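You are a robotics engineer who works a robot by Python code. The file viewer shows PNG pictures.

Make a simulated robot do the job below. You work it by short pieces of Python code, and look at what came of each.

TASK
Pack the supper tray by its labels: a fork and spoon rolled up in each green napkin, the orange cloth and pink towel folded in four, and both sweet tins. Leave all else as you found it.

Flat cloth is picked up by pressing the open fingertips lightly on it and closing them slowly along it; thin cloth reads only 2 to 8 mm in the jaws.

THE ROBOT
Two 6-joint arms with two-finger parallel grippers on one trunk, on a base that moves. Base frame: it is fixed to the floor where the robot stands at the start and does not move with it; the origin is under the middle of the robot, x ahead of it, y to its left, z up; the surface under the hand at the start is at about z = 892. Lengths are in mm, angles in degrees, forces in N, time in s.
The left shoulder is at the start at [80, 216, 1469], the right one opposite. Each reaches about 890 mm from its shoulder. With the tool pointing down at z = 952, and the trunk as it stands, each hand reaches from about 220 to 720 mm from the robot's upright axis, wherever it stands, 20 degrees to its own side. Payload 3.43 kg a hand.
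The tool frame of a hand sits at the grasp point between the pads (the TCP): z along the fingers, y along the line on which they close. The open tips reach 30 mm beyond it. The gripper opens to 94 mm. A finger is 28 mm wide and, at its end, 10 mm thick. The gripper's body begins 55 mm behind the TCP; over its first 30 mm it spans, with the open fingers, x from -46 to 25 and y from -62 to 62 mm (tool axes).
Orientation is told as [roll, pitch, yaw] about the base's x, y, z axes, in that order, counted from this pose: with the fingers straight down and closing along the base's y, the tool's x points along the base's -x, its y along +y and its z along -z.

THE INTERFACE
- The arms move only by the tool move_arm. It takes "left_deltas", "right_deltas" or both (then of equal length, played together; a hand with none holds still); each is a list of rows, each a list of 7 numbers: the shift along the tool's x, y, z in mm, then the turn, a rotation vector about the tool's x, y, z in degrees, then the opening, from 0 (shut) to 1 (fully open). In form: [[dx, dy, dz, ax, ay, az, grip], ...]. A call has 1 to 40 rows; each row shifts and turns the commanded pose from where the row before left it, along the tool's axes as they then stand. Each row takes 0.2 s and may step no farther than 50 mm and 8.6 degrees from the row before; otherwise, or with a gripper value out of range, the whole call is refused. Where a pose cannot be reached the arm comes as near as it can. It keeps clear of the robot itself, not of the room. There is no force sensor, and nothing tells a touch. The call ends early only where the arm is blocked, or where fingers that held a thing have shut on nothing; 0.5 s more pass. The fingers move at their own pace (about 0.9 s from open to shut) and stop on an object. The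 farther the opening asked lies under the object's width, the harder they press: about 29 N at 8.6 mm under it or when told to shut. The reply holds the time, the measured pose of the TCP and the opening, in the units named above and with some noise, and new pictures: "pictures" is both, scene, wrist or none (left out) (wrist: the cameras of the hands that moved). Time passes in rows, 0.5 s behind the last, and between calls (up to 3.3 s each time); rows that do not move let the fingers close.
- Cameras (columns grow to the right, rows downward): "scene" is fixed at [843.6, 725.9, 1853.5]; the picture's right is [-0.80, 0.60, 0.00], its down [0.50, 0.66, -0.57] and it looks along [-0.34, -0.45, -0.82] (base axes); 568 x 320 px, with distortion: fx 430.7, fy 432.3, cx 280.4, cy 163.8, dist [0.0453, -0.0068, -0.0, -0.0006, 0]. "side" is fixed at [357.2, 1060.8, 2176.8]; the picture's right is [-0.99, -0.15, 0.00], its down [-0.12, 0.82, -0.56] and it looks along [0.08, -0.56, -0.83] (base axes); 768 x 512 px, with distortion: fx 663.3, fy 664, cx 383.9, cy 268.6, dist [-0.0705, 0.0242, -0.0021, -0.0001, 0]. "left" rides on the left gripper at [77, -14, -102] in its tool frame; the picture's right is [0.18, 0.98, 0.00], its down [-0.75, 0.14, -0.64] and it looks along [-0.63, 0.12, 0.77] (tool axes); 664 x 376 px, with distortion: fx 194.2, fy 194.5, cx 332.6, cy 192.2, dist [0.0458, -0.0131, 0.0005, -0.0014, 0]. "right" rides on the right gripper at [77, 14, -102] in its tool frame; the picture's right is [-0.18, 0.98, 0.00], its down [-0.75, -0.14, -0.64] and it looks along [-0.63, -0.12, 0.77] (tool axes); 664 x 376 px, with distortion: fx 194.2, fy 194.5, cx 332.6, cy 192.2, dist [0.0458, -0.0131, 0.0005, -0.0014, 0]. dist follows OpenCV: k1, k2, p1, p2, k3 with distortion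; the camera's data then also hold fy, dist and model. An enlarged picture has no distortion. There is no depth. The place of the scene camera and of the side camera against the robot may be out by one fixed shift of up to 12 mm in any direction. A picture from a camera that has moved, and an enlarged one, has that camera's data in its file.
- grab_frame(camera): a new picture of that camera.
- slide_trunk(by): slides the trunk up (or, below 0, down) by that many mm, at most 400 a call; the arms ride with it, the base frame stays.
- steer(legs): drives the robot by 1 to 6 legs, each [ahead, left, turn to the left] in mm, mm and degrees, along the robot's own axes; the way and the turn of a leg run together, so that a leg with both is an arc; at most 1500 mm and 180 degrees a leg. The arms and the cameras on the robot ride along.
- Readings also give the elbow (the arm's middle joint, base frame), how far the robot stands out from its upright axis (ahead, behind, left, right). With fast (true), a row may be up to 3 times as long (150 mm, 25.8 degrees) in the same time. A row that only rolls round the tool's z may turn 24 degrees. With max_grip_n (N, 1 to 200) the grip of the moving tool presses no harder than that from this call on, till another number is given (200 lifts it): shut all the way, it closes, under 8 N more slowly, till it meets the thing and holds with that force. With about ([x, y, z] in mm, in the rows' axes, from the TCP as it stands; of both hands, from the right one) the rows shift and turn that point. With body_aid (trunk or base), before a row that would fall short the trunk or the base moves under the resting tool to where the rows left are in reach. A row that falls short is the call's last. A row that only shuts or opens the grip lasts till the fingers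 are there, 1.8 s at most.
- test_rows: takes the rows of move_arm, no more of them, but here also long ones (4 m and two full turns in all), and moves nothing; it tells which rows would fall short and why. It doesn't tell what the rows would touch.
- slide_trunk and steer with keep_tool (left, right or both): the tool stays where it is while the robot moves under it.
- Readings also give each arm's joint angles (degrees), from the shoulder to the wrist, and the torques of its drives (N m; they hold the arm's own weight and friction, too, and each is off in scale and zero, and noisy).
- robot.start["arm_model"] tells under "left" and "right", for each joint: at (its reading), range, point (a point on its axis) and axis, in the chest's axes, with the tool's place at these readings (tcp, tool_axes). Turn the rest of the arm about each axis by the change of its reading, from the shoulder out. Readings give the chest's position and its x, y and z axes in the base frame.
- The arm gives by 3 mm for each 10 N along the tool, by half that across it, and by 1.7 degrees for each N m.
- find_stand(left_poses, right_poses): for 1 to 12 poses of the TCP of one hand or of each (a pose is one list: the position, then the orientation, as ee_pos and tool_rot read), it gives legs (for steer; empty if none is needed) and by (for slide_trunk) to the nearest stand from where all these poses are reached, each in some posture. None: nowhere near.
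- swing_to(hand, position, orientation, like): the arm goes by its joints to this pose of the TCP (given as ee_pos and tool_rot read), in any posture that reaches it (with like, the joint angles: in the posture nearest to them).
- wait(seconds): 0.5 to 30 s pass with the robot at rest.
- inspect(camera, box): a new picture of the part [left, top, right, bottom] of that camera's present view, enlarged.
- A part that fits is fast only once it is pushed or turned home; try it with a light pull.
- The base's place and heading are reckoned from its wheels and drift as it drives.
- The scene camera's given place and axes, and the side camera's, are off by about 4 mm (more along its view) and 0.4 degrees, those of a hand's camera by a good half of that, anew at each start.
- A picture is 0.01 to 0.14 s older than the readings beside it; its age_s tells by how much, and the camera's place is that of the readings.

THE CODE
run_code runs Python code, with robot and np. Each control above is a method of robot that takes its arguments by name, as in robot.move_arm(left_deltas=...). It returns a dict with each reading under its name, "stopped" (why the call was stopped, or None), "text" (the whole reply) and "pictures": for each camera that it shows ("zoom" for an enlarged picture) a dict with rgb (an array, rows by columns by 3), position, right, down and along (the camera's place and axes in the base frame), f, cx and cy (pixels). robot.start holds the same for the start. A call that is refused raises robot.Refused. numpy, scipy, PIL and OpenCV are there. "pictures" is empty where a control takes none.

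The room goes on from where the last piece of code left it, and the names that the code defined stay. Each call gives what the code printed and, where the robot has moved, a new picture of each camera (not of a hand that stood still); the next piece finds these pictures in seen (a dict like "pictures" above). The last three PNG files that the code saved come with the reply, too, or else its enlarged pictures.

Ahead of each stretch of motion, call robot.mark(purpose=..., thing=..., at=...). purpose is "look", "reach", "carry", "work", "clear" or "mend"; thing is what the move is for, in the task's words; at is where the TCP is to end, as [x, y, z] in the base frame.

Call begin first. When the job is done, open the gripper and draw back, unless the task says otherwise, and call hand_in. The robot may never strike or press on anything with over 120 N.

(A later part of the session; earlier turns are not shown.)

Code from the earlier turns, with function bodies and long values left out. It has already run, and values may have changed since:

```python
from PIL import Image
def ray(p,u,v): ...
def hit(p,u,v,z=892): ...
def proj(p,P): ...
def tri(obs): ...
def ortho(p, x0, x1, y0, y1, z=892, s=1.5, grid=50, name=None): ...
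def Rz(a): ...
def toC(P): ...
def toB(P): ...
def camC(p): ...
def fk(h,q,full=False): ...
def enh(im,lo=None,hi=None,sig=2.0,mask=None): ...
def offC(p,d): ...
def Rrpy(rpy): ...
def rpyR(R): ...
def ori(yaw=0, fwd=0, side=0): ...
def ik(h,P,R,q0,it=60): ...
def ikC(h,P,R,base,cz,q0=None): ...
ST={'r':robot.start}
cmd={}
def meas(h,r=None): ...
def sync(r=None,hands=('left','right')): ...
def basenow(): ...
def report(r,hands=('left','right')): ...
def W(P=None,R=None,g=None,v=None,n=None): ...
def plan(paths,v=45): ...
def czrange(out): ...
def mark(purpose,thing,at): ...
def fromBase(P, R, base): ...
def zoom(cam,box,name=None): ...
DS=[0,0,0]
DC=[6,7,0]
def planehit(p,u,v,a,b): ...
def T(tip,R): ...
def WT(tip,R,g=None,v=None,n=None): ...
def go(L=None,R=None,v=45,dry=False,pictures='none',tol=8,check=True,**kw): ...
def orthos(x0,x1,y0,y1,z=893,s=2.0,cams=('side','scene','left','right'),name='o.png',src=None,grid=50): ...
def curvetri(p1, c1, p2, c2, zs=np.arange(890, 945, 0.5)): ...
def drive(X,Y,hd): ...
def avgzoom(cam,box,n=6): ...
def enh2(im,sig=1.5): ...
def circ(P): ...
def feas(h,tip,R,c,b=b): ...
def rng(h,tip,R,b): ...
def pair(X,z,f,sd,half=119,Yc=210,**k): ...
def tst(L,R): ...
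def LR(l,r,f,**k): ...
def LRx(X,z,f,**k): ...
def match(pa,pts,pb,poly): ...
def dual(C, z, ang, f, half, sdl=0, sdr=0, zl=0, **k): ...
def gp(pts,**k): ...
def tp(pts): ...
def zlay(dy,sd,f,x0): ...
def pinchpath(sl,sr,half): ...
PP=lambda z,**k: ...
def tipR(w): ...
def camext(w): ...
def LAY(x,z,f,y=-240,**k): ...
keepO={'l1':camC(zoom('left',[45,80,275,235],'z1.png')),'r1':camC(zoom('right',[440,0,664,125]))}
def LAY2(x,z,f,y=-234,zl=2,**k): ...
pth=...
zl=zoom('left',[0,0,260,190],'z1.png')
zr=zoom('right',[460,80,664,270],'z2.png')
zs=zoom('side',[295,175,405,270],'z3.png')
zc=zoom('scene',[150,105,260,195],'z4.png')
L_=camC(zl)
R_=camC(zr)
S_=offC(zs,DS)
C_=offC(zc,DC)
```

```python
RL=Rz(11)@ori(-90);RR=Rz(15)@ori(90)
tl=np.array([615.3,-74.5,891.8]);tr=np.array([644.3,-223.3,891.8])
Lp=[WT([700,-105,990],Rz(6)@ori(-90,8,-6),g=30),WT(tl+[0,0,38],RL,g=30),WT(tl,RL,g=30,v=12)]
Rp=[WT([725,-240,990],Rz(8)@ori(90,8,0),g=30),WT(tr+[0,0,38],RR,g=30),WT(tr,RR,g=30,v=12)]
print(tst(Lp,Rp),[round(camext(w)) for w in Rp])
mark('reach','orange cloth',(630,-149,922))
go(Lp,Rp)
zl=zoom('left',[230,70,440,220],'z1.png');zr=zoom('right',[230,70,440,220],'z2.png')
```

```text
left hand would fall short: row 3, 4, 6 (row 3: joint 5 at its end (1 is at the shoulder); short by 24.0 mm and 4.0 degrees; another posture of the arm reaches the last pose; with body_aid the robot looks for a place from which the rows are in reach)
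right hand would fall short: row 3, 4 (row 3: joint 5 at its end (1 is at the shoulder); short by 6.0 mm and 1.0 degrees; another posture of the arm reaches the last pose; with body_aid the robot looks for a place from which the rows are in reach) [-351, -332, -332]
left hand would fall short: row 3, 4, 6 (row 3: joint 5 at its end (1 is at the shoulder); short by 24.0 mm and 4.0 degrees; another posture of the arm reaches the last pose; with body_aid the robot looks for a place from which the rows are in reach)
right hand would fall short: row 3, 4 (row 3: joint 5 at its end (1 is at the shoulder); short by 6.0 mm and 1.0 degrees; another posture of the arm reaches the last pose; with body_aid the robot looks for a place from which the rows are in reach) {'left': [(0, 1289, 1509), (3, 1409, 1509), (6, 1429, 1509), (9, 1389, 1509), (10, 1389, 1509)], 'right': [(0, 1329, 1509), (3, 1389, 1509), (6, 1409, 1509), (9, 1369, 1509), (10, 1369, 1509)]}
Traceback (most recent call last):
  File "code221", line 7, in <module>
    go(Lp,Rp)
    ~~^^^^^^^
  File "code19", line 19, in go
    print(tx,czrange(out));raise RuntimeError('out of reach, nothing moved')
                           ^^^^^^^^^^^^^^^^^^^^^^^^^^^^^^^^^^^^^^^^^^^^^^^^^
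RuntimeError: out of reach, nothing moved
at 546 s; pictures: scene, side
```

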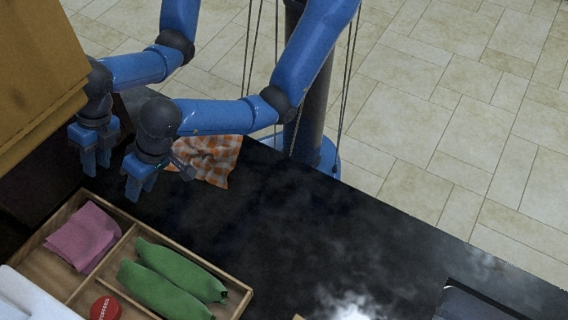

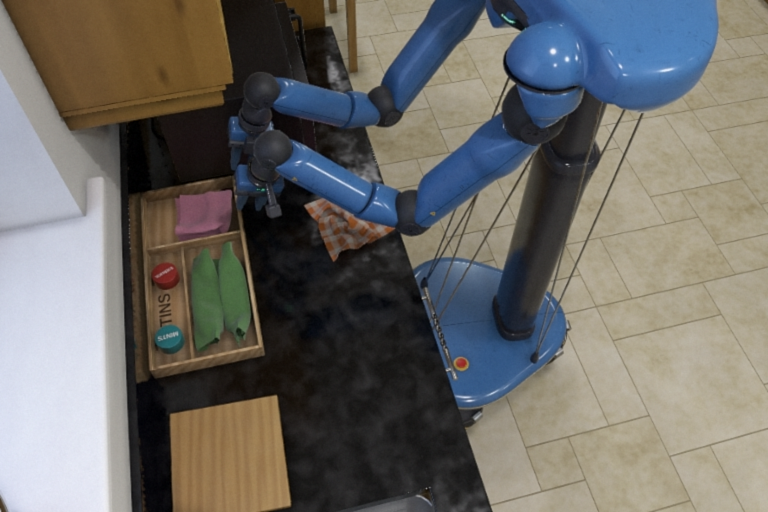

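```python
r=robot.slide_trunk(by=120,keep_tool='both');sync(r);report(r)
for h in cmd: cmd[h][2]=30/94
go(Lp,Rp)
zl=zoom('left',[230,70,440,220],'z1.png');zr=zoom('right',[230,70,440,220],'z2.png')
```

```text
t 548.3 stopped: None | base [ 167.6 -134.    -5.6] cz 1503.2
  left [ 790.1 -147.3 1051.5] err [0. 0. 0.] rot err [0. 0. 0.] gap 31.0 q [-13.8, 21.3, 0.0, 86.0, 7.5, -84.0, -72.0] tq [0.16, 14.4, -0.9, 6.74, 0.18, 0.31, -0.06]
  right [ 790.2 -272.7 1053.2] err [0. 0. 0.] rot err [0. 0. 0.] gap 28.8 q [-17.3, 25.6, 0.0, 80.8, -6.6, -87.7, -78.4] tq [0.28, 16.83, -0.12, 7.56, -0.14, 0.25, -0.03]
t 550.9 stopped: None | base [ 167.6 -134.    -5.6] cz 1503.3
  left [615.2 -73.9 923.8] err [-0.1  0.6  2. ] rot err [ 0.1 -0.4 -0.3] gap 28.3 q [-16.4, 2.4, 0.0, 91.6, -0.2, -93.8, -57.1] tq [0.46, 6.96, -1.02, 4.11, 0.17, 0.11, -0.04]
  right [ 643.5 -224.   923.6] err [-0.8 -0.7  1.8] rot err [ 0.1 -0.2 -0.1] gap 28.8 q [-24.2, 13.6, 0.0, 77.4, 0.1, -90.9, -86.6] tq [0.34, 11.7, -0.11, 5.83, -0.03, 0.02, 0.01]
at 551 s; pictures: scene, right, left, side, z1.png, z2.png
```

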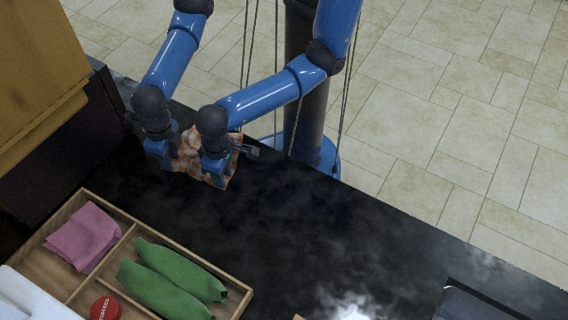

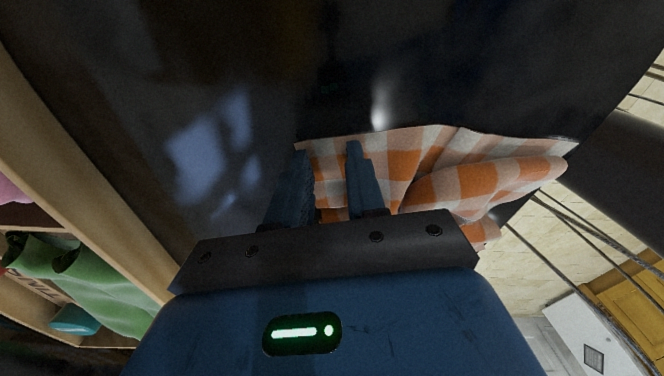

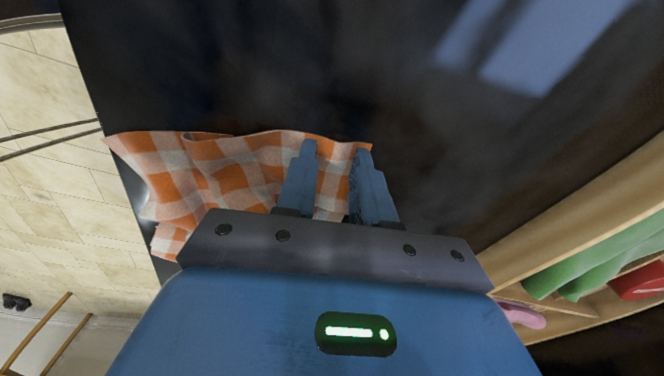

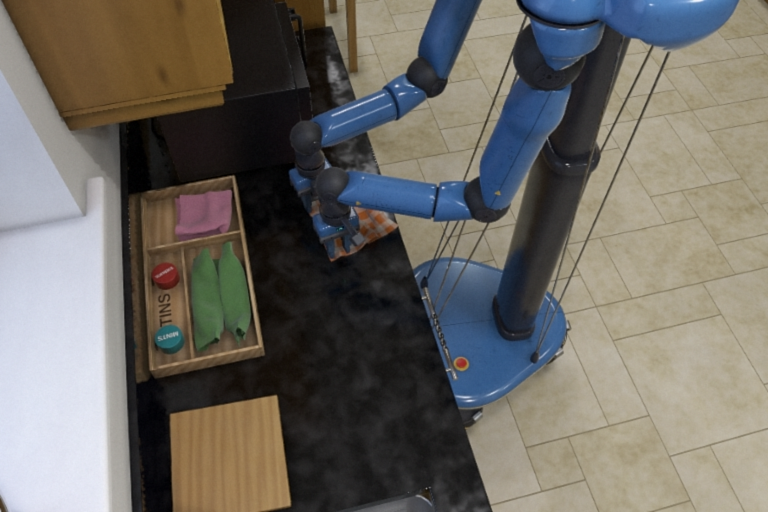

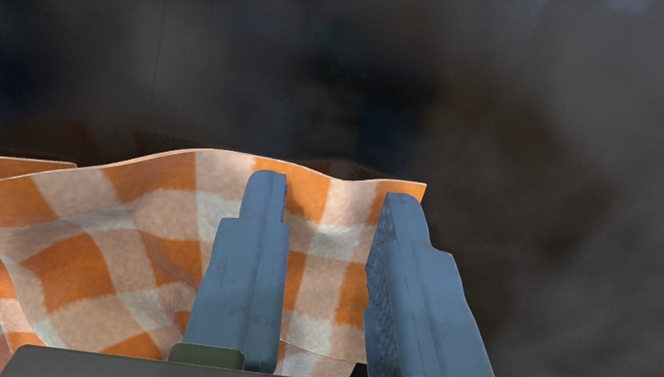

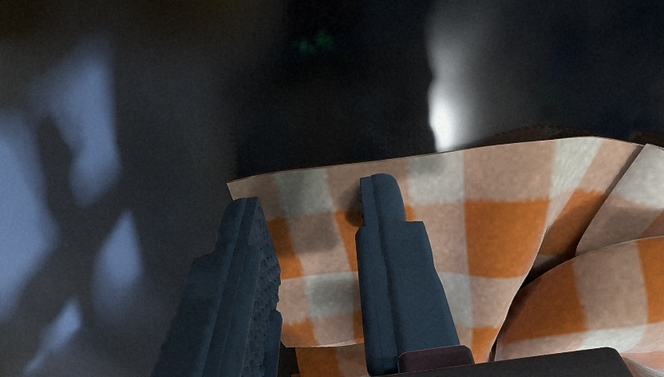

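```python
mark('work','orange cloth',(630,-149,922))
go([W(g=0,n=4)],[W(g=0,n=4)],max_grip_n=6)
go([W(g=0,n=2)],[W(g=0,n=2)],max_grip_n=25)
zl=zoom('left',[230,70,440,220],'z1.png');zr=zoom('right',[230,70,440,220],'z2.png')
```

```text
t 559.7 stopped: None | base [ 167.6 -134.    -5.6] cz 1503.2
  left [615.8 -74.2 923.8] err [0.5 0.3 2. ] rot err [-0.1 -0.3 -0.2] gap 2.9 q [-16.3, 2.5, 0.0, 91.7, -0.1, -93.8, -57.0] tq [0.07, 7.45, -1.09, 4.86, 0.03, -0.03, -0.03]
  right [ 643.2 -223.5  923.7] err [-1.1 -0.2  1.9] rot err [-0.1 -0.1  0.2] gap 2.2 q [-24.3, 13.6, 0.0, 77.5, -0.1, -91.0, -86.7] tq [0.37, 11.37, -0.12, 5.84, -0.05, -0.12, -0.01]
t 560.4 stopped: None | base [ 167.6 -134.    -5.6] cz 1503.2
  left [615.8 -74.2 923.8] err [0.5 0.3 2. ] rot err [-0.  -0.4 -0.2] gap 2.6 q [-16.3, 2.5, 0.0, 91.6, -0.1, -93.7, -57.0] tq [0.08, 7.23, -0.92, 4.78, 0.09, 0.02, -0.11]
  right [ 643.2 -223.5  923.7] err [-1.1 -0.2  1.9] rot err [-0.1 -0.1  0.2] gap 2.2 q [-24.3, 13.6, 0.0, 77.4, -0.1, -91.0, -86.7] tq [0.42, 11.44, -0.1, 5.96, -0.02, -0.21, 0.03]
at 560 s; pictures: scene, right, left, side, z1.png, z2.png
```

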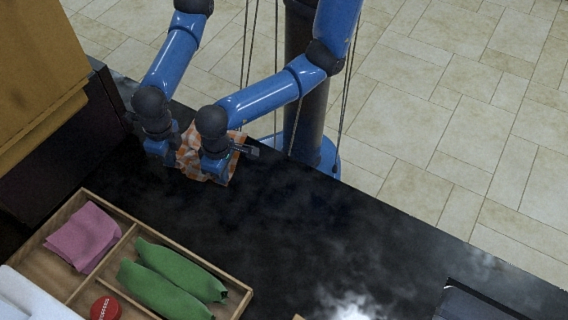

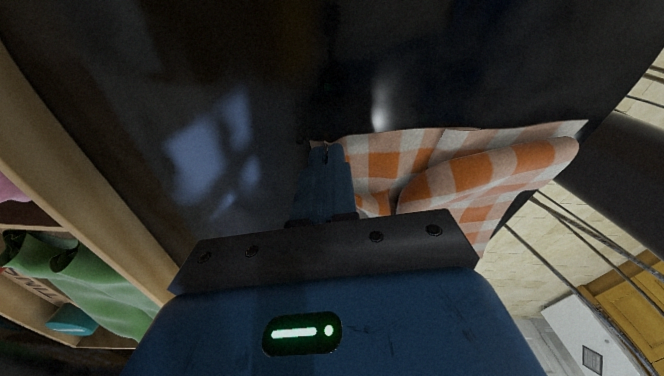

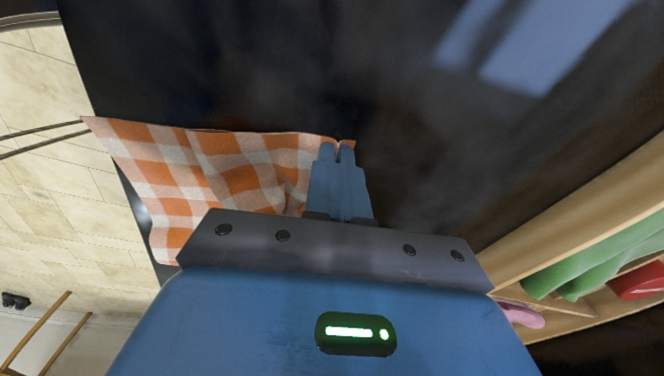

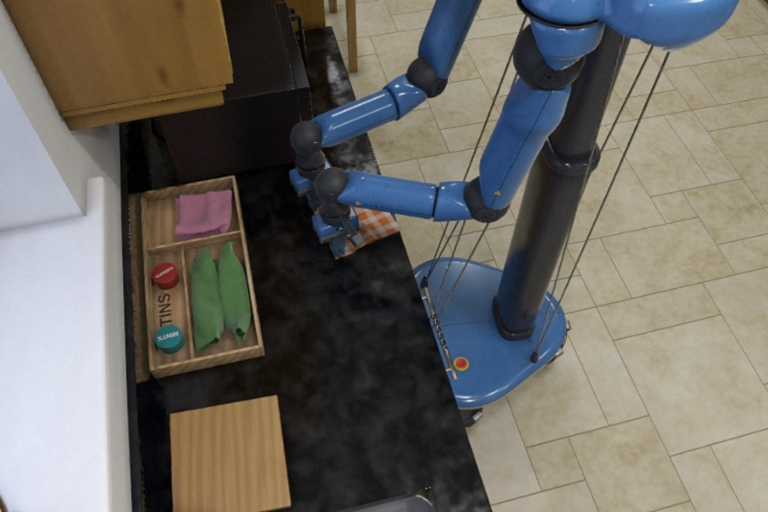

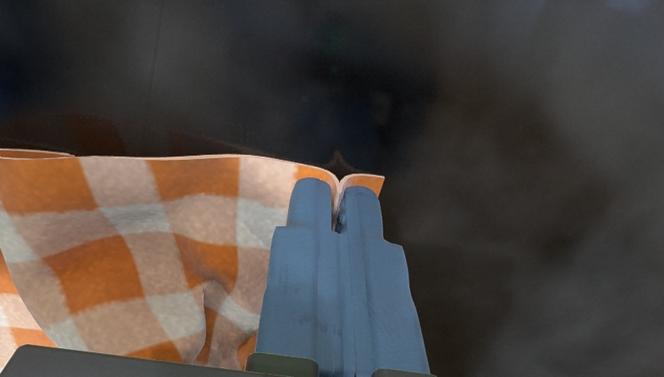

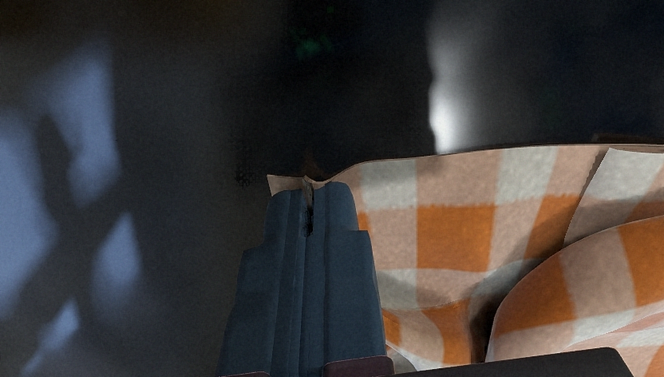

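```python
pth=[(WT(tl+[0,0,30],RL,v=15),WT(tr+[0,0,30],RR,v=15)),dual((660,-115),1010,14,8,88,v=25),dual((710,-40),1100,21,25,94,v=28),dual((742,10),1135,25,32,97,v=24)]
print(tp(pth))
mark('work','orange cloth',(728,4,1160))
gp(pth)
zs=zoom('side',[230,190,410,370],'z1.png');zc=zoom('scene',[130,120,330,280],'z2.png')
```

```text
every row is in reach
t 564.2 stopped: None | base [ 167.6 -134.    -5.6] cz 1503.2
  left [ 686.1   91.9 1160.9] err [-0.5  0.7  0.5] rot err [-0.  -0.2 -0.2] gap 2.6 q [2.2, 3.7, 0.0, 129.6, -15.0, -103.8, -69.0] tq [-0.64, 8.04, -0.78, 5.42, -0.18, 0.59, -0.02]
  right [ 768.1  -84.8 1160.8] err [-0.5 -0.2  0.4] rot err [ 0.   0.2 -0.1] gap 1.9 q [-33.5, 29.1, 0.0, 91.6, -1.4, -88.9, -87.7] tq [0.57, 17.48, -0.13, 7.55, -0.04, 0.63, -0.03]
at 565 s; pictures: scene, right, left, side, z1.png, z2.png
```

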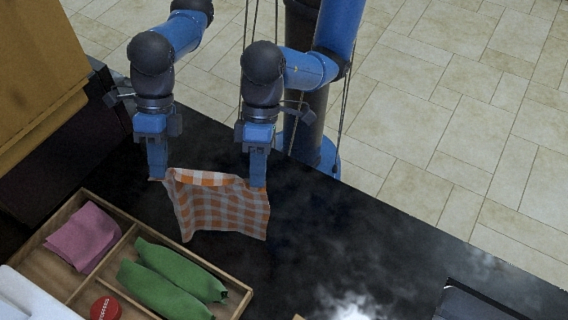

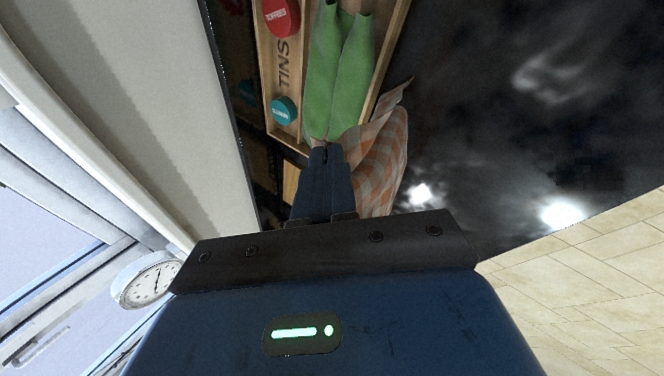

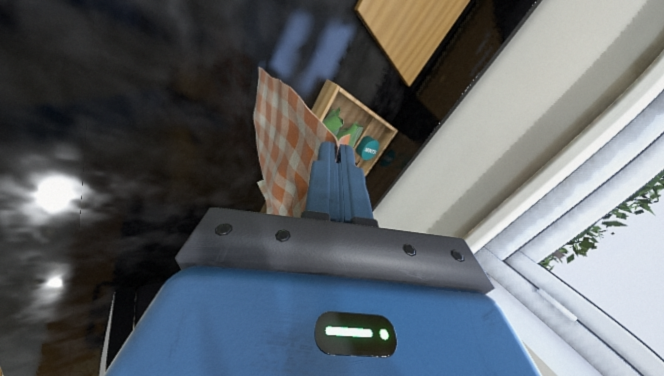

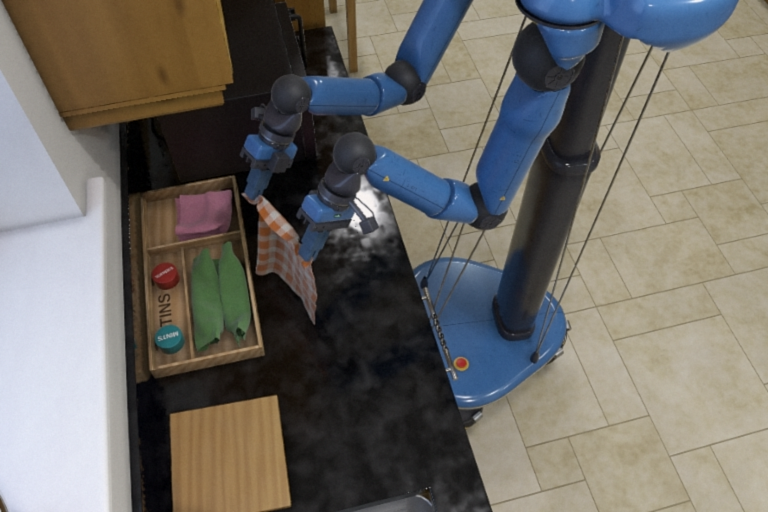

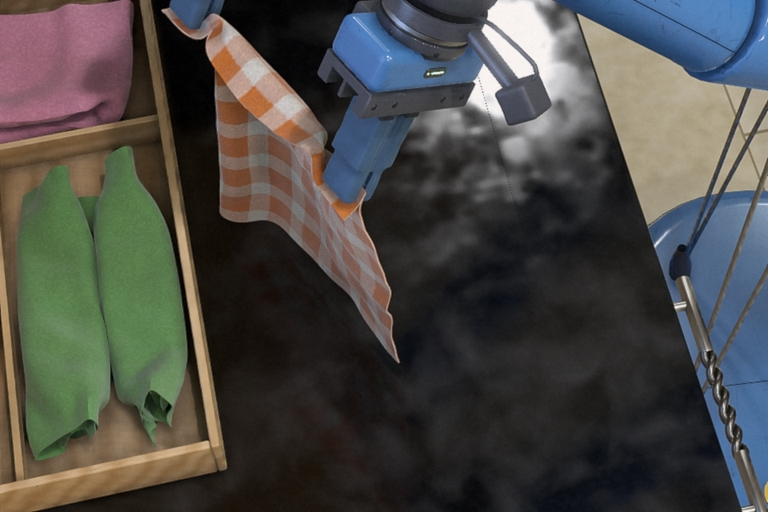

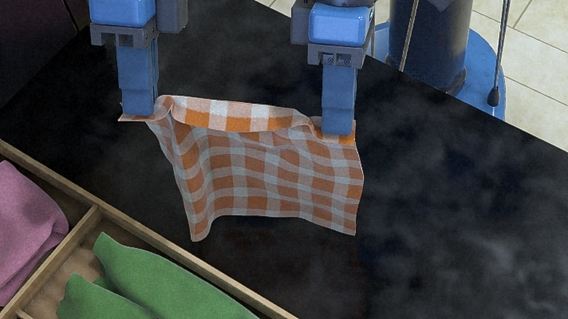

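```python
zl=zoom('left',[220,50,420,230],'z1.png');zr=zoom('right',[280,55,460,230],'z2.png');zc=zoom('scene',[140,155,285,255],'z3.png')
```

```text
at 567 s; pictures: z1.png, z2.png, z3.png
```

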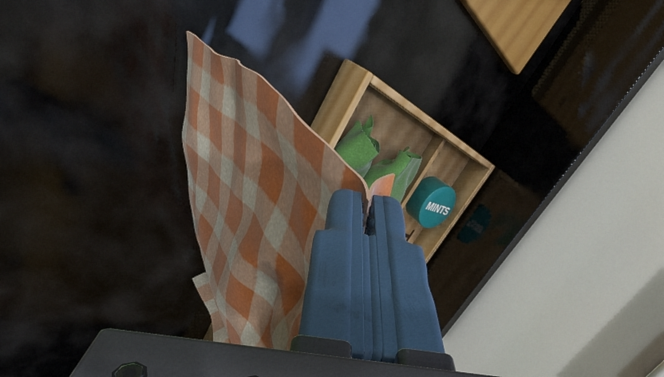

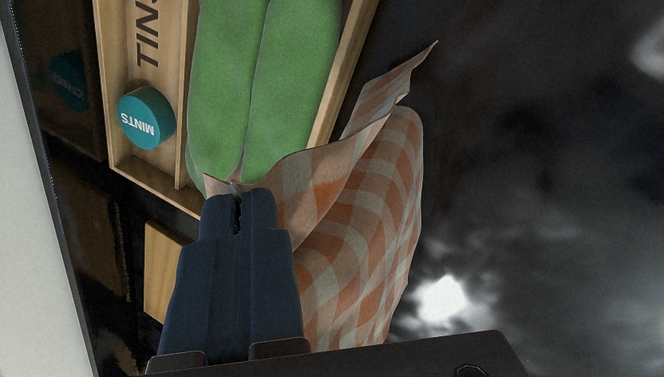

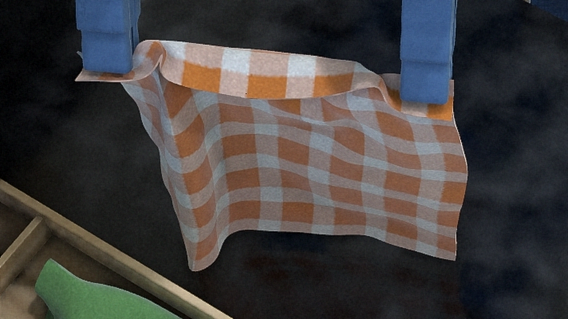

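```python
L_=camC(zl);R_=camC(zr);S_=offC(zs,DS);C_=offC(zc,DC)
bl,e=tri([(L_,188,31),(S_,398,362),(C_,456,261)]);print('bottom left',bl,e)
br,e=tri([(R_,438,41),(L_,193,277)]);print('bottom right',br,e)
print('knee',tri([(S_,222,218),(C_,195,270)]))
a,e=tri([(S_,163,10),(C_,75,81)]);print('top right',a,e)
b2,e=tri([(S_,345,220),(C_,452,122)]);print('top left',b2,e,np.linalg.norm(a-b2))
for h in('left','right'): P,R=meas(h,ST['r'])[:2];print(h,P+30*R[:,2],np.linalg.norm(P+30*R[:,2]-(bl if h=='left' else br)))
```

```text
bottom left [694.4 110.3 911.6] [4.1, 10.1, 7.8]
bottom right [777.7 -83.3 903.2] [0.4, 0.4]
knee (array([803.9, -55.5, 912. ]), [6.1, 6.1])
top right [ 805.7  -94.4 1134.4] [0.4, 0.4]
top left [ 708.1  117.9 1130.2] [1.4, 1.4] 233.61561601127414
left [ 700.6   98.5 1135.5] 224.2841163435166
right [ 782.4  -78.1 1135.3] 232.2427330253613
at 567 s; pictures: none, as the robot has not moved
```

```python
gp([dual((744,11),1133,25,32,104.5,v=6)])
zl=zoom('left',[220,50,420,230],'z1.png');zr=zoom('right',[280,55,460,230],'z2.png');zc=zoom('scene',[135,155,285,255],'z3.png')
```

```text
t 568.3 stopped: None | base [ 167.6 -134.    -5.6] cz 1503.2
  left [ 685.5   99.1 1158.8] err [0.  0.2 0.4] rot err [-0.  -0.1 -0.2] gap 2.6 q [3.6, 3.4, 0.0, 129.5, -14.3, -103.2, -69.9] tq [0.03, 7.82, -0.88, 5.59, -0.31, 0.54, -0.06]
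  right [ 773.1  -90.3 1159.1] err [-0.7  0.2  0.7] rot err [ 0.   0.2 -0.1] gap 1.9 q [-32.6, 29.3, 0.0, 91.0, -0.9, -88.5, -88.4] tq [0.59, 18.23, -0.1, 7.19, -0.22, 0.63, 0.01]
at 569 s; pictures: scene, right, left, side, z1.png, z2.png, z3.png
```

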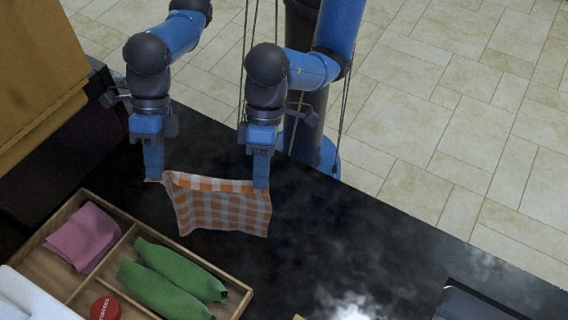

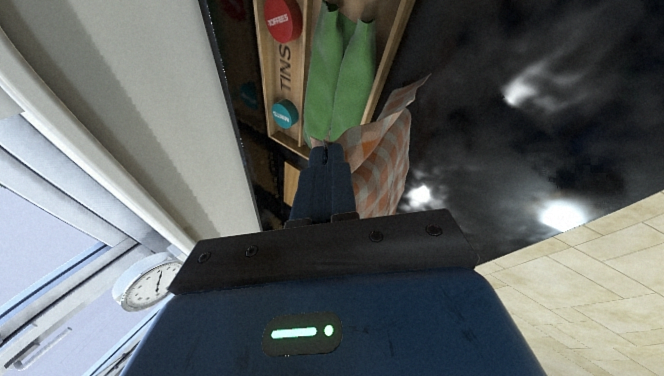

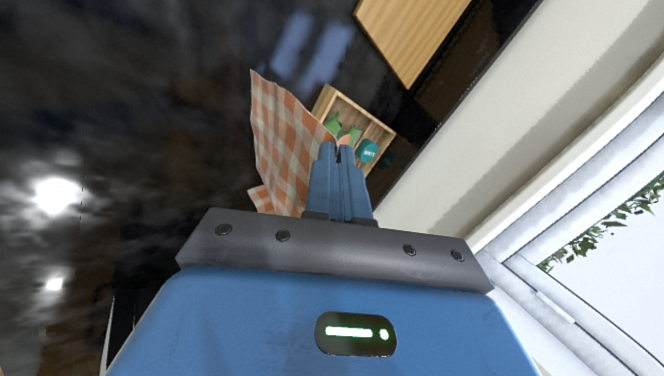

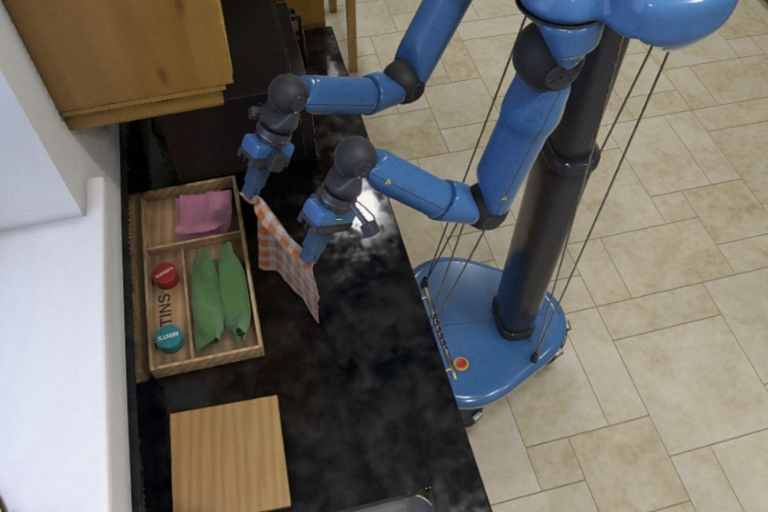

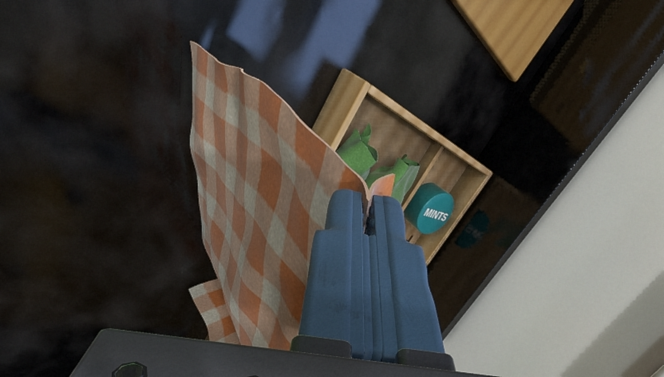

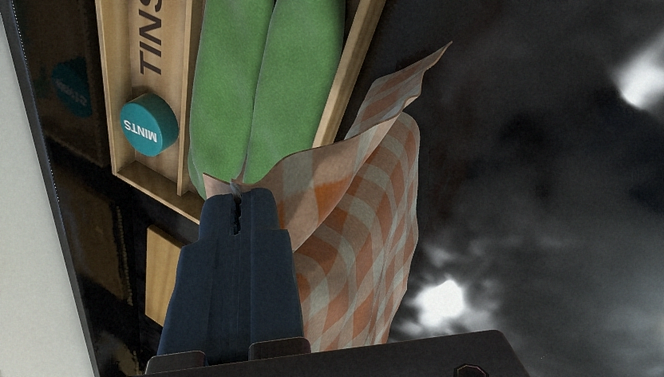

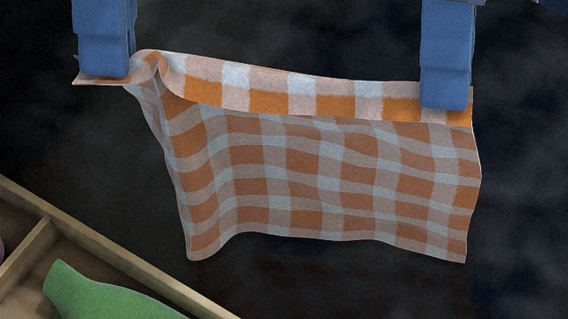

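```python
p=[dual((744,11),1136,25,32,107,sdr=-20,v=6)]
print(tp(p));gp(p)
zl=zoom('left',[220,50,420,230],'z1.png');zr=zoom('right',[280,55,460,230],'z2.png');zc=zoom('scene',[135,155,285,255],'z3.png')
```

```text
every row is in reach
t 570.7 stopped: None | base [ 167.6 -134.    -5.7] cz 1503.2
  left [ 684.1  101.7 1161.7] err [-0.2  0.5  0.3] rot err [-0.1 -0.2 -0.3] gap 2.6 q [4.0, 3.5, 0.0, 130.1, -14.1, -103.8, -70.3] tq [-0.06, 7.92, -0.93, 5.55, -0.41, 0.42, -0.03]
  right [ 770.3  -82.7 1160.3] err [-1.   0.3  0.4] rot err [-0.2  0.1 -0. ] gap 1.9 q [-41.3, 31.0, 0.0, 86.2, -25.4, -89.2, -79.9] tq [0.77, 18.99, -0.26, 7.02, -0.55, 0.63, 0.04]
at 571 s; pictures: scene, right, side, z1.png, z2.png, z3.png
```

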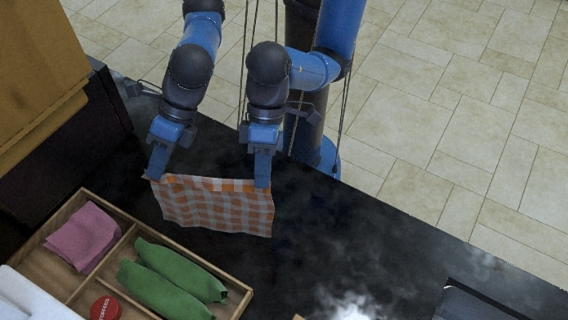

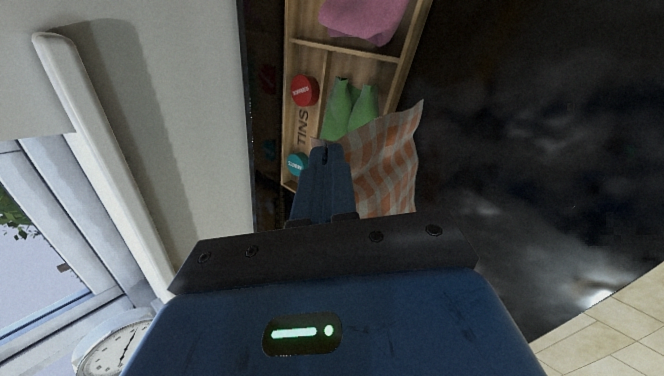

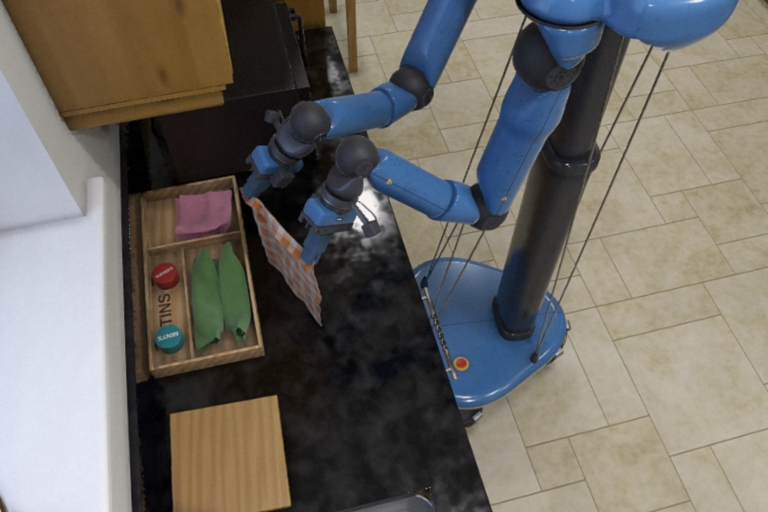

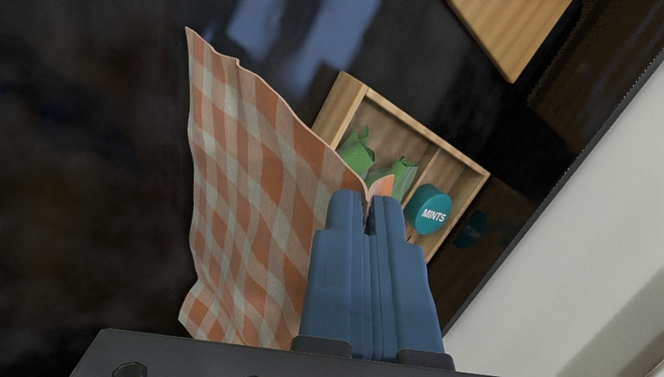

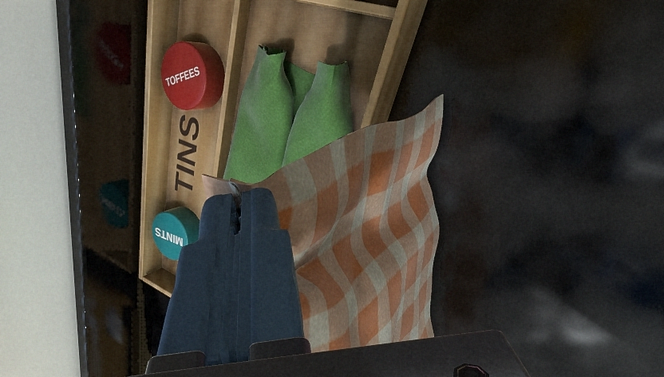

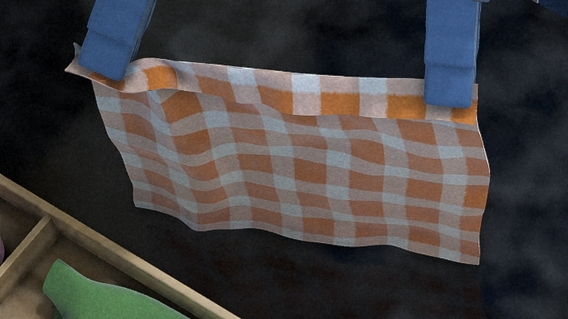

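```python
n25=np.array([np.cos(np.radians(25)),np.sin(np.radians(25))]);c0=np.array([738,8.5])
def OZ(s,z,f,sdr=-20,half=107,**k): return dual(c0+s*n25,z,25,f,half,sdr=sdr,**k)
p=[OZ(-2,1118,30,v=12),OZ(-22,1104,29,v=14),OZ(-60,1068,26,v=18),OZ(-102,1026,22,v=18),OZ(-124,998,18,sdr=-16,v=16),OZ(-100,968,10,sdr=-10,v=16),OZ(-66,935,2,sdr=-5,v=14)]
print(tp(p))
mark('work','orange cloth',(678,-19,965))
gp(p)
zl=zoom('left',[200,40,460,220],'z1.png');zr=zoom('right',[200,40,460,220],'z2.png')
orthos(540,840,-200,180,893,2.5,['side','scene'],'o1.png',50)
```

```text
every row is in reach
t 576.3 stopped: None | base [ 167.6 -134.    -5.6] cz 1503.2
  left [632.8  77.5 965.8] err [0.8 0.3 0.8] rot err [-0.1 -0.4 -0.2] gap 2.4 q [7.3, -0.1, 0.0, 102.1, -0.6, -99.8, -66.7] tq [0.23, 7.42, -0.78, 6.32, -0.23, -0.13, -0.01]
  right [ 719.9 -114.6  965. ] err [-1.5 -0.2  0.1] rot err [-0.1 -0.2 -0.2] gap 1.9 q [-34.5, 33.4, 0.0, 53.8, -5.3, -85.6, -85.7] tq [0.63, 18.24, -0.13, 7.27, -0.43, -0.13, 0.01]
at 576 s; pictures: scene, right, left, side, z1.png, z2.png, o1.png
```

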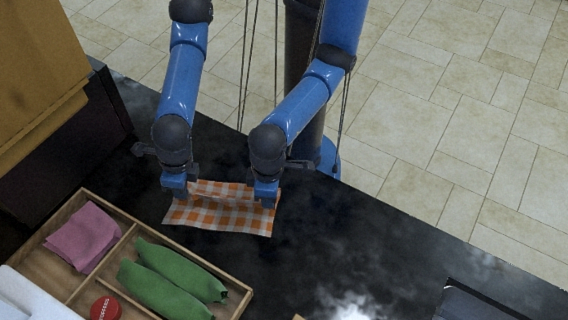

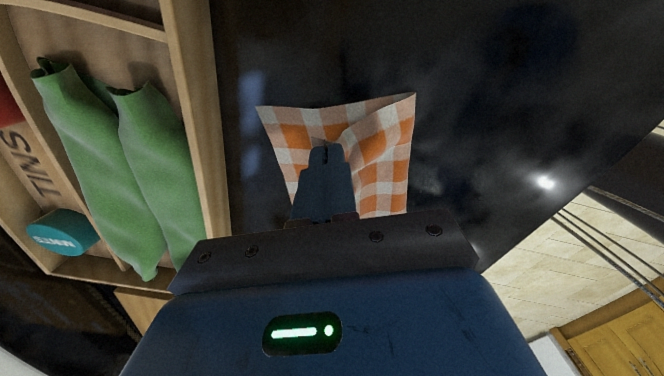

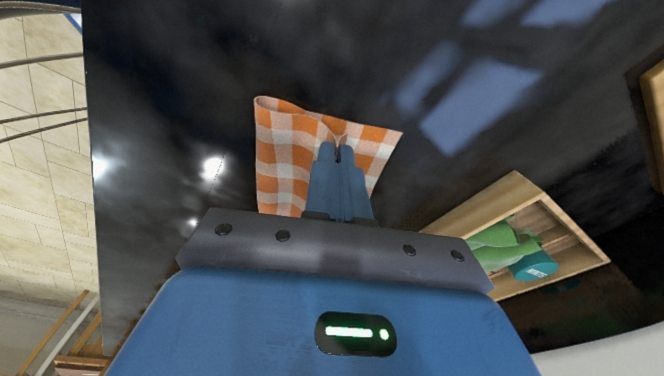

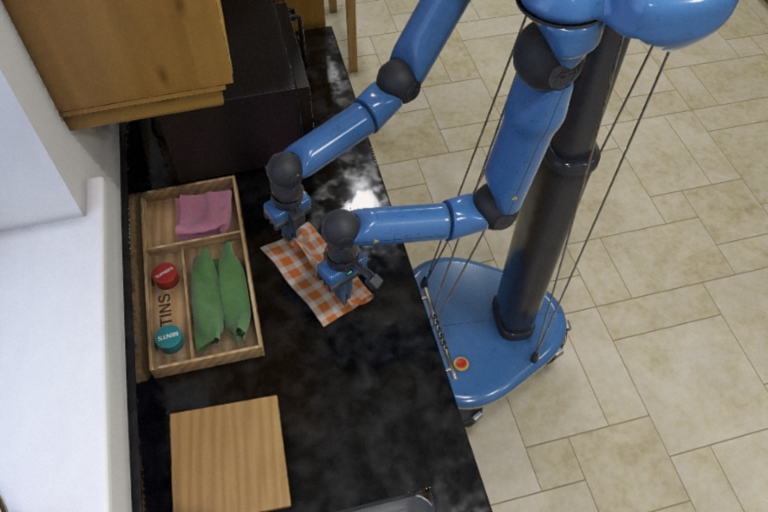

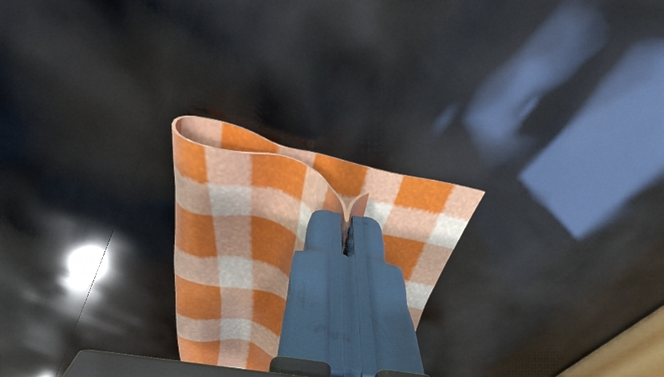

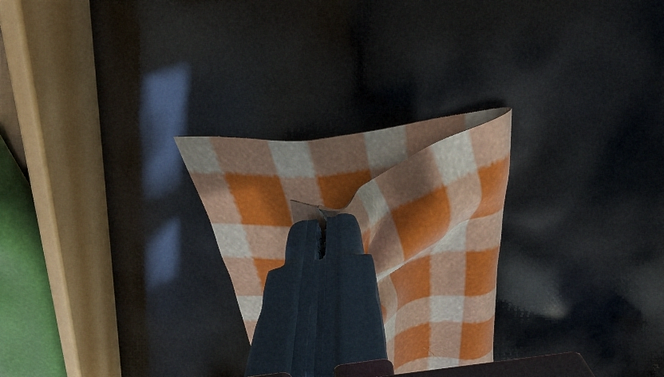

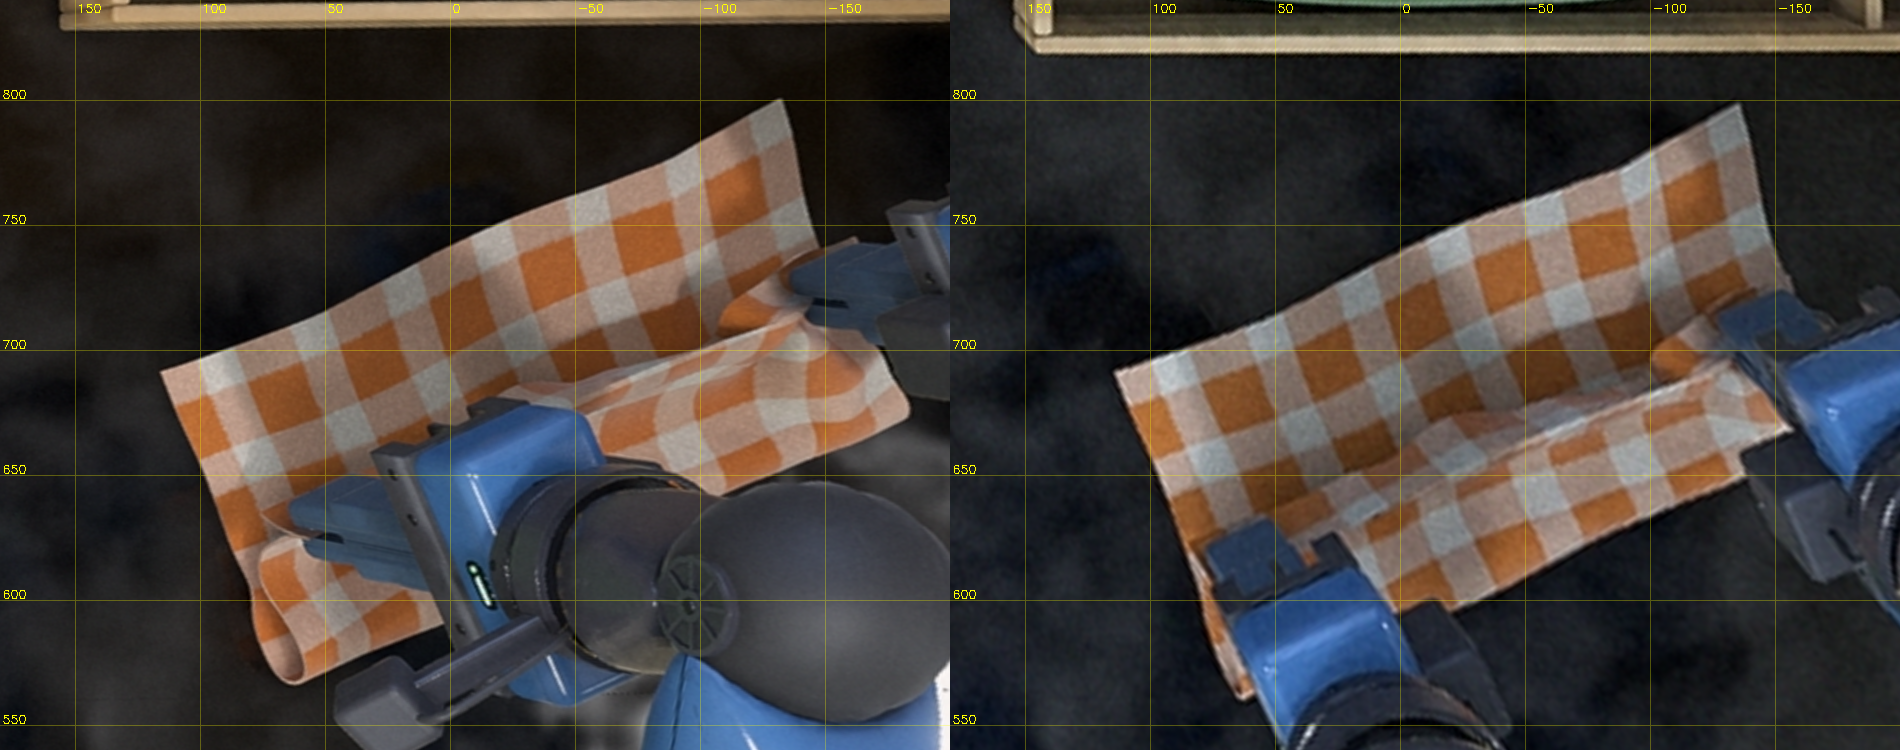

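```python
n23=np.array([np.cos(np.radians(23.4)),np.sin(np.radians(23.4))]);c1=np.array([745,-9.5])
def OF(s,z,f=0,sdr=0,half=114.5,**k): return dual(c1+s*n23,z,23.4,f,half,sdr=sdr,**k)
p=[OF(-46,922,6,sdr=-5,half=114,v=10),OF(-43,908,6,sdr=-3,v=6)]
print(tp(p+[OF(-46,893.6)]))
gp(p)
zl=zoom('left',[200,40,460,220],'z1.png');zr=zoom('right',[200,40,460,220],'z2.png');zc=zoom('scene',[150,160,295,250],'z3.png')
```

```text
every row is in reach
t 578.2 stopped: None | base [ 167.6 -134.    -5.6] cz 1503.2
  left [659.5  75.3 938.6] err [ 2.4 -1.9  0.8] rot err [-0.5 -0.8 -0.4] gap 2.4 q [6.2, 1.6, 0.0, 95.2, -1.8, -90.5, -67.5] tq [3.46, 6.47, -1.14, 5.24, -1.89, -0.7, -0.11]
  right [ 745.7 -127.9  937.9] err [-1.8  3.6  0.1] rot err [0.2 0.2 0.3] gap 1.9 q [-31.2, 35.7, 0.0, 44.8, -3.0, -74.8, -87.5] tq [5.66, 19.09, -0.07, 6.78, -2.01, -0.07, 0.0]
at 578 s; pictures: scene, right, left, side, z1.png, z2.png, z3.png
```

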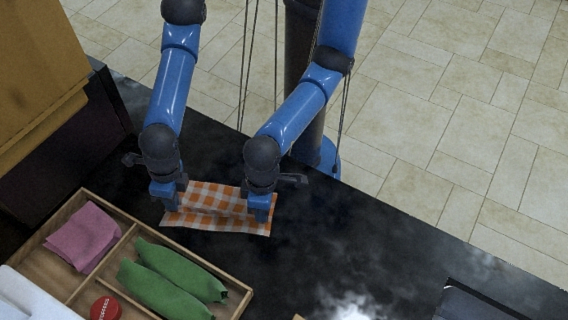

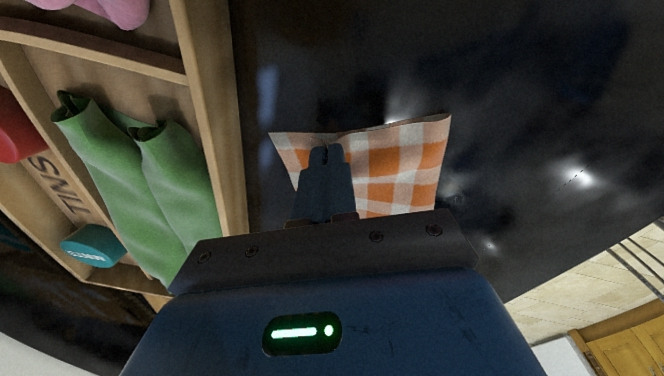

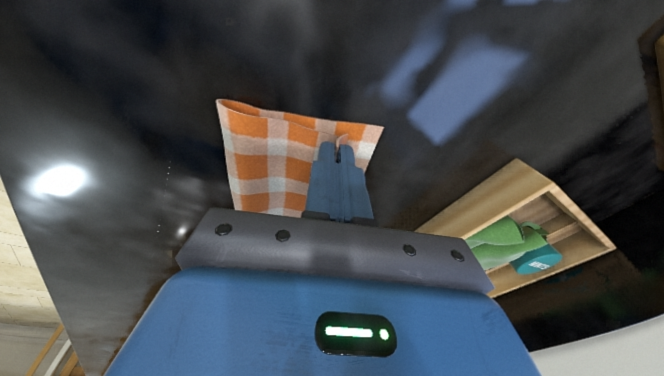

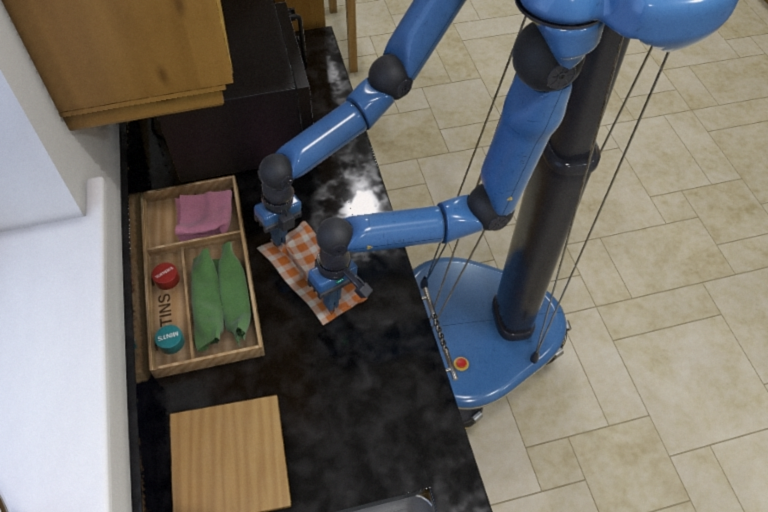

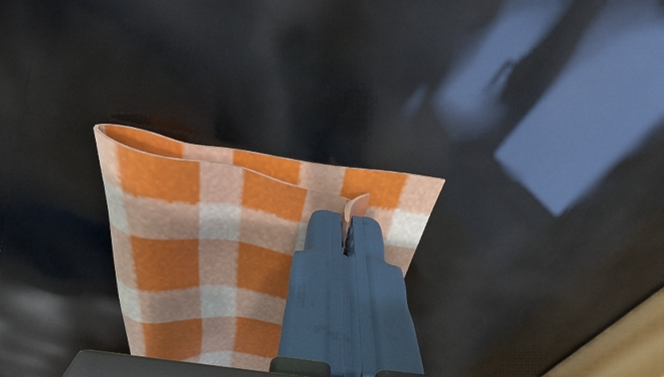

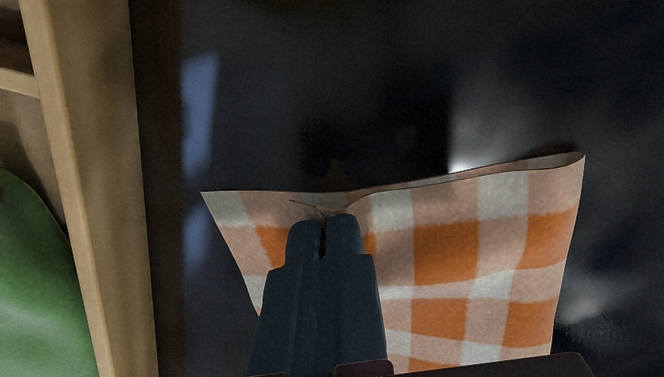

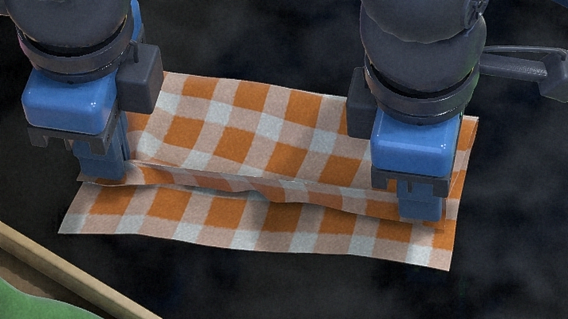

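```python
gp([OF(-47,893.8,0,half=110.5,v=6),OF(-32,893.8,0,half=110.5,g=32,n=5),OF(-31,893.8,0,half=110.5,g=32,n=2)])
mark('clear','orange cloth',(705,-27,1015))
gp([OF(-31,915,0,half=110.5,g=32,v=12),OF(-45,985,8,half=108,g=40,v=30)])
zl=zoom('left',[200,40,460,220],'z1.png');zr=zoom('right',[200,40,460,220],'z2.png')
orthos(540,840,-200,180,893,2.5,['side','scene','left','right'],'o1.png',50)
```

```text
right hand would fall short: row 6, 7 (row 6: the arm is stretched; short by 6.0 mm and 0.0 degrees; the last pose is in reach with the trunk moved by -150.0 mm; with body_aid the robot looks for a place from which the rows are in reach) {'left': [(0, 1369, 1509), (3, 1389, 1509), (6, 1389, 1509), (9, 1389, 1509), (10, 1389, 1509)], 'right': [(0, 1269, 1509), (3, 1289, 1509), (6, 1269, 1489), (9, 1269, 1469), (10, 1269, 1469)]}
Traceback (most recent call last):
  File "code231", line 1, in <module>
    gp([OF(-47,893.8,0,half=110.5,v=6),OF(-32,893.8,0,half=110.5,g=32,n=5),OF(-31,893.8,0,half=110.5,g=32,n=2)])
    ~~^^^^^^^^^^^^^^^^^^^^^^^^^^^^^^^^^^^^^^^^^^^^^^^^^^^^^^^^^^^^^^^^^^^^^^^^^^^^^^^^^^^^^^^^^^^^^^^^^^^^^^^^^^
  File "code188", line 5, in gp
    def gp(pts,**k): return go([p[0] for p in pts],[p[1] for p in pts],**k)
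                            ~~^^^^^^^^^^^^^^^^^^^^^^^^^^^^^^^^^^^^^^^^^^^^^
  File "code19", line 19, in go
    print(tx,czrange(out));raise RuntimeError('out of reach, nothing moved')
                           ^^^^^^^^^^^^^^^^^^^^^^^^^^^^^^^^^^^^^^^^^^^^^^^^^
RuntimeError: out of reach, nothing moved
at 578 s; pictures: scene, side
```

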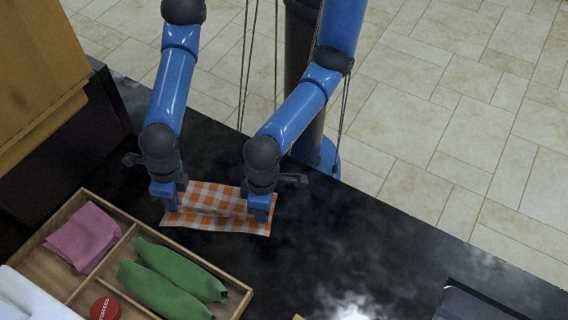

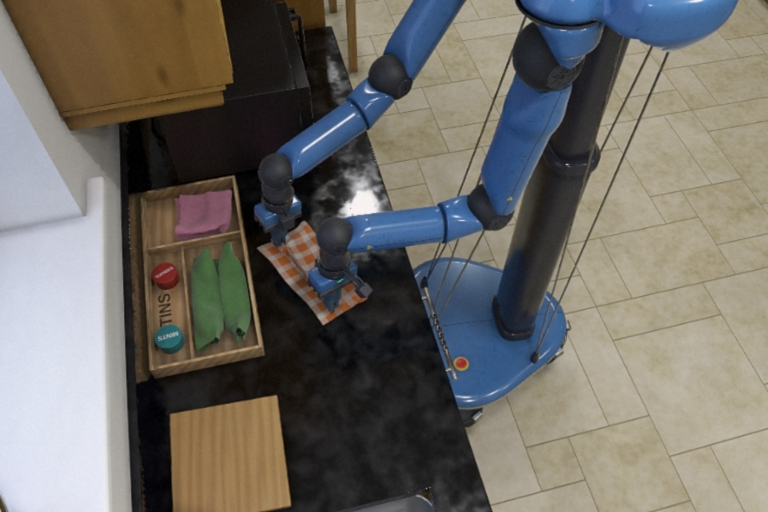

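```python
def OF2(s,z,fr,**k): return OF(s,z,0,half=110.5,**k)[0],OF(s,z,fr,half=110.5,**k)[1]
for fr,se in[(2,-35),(2,-33),(3,-33),(3,-31),(4,-31)]:
    print(fr,se,tp([OF2(-47,893.8,fr,v=6),OF2(se,893.8,fr,g=32,n=5)])[:110])
```

```text
2 -35 every row is in reach
2 -33 every row is in reach
3 -33 every row is in reach
3 -31 every row is in reach
4 -31 every row is in reach
at 578 s; pictures: scene, side
```

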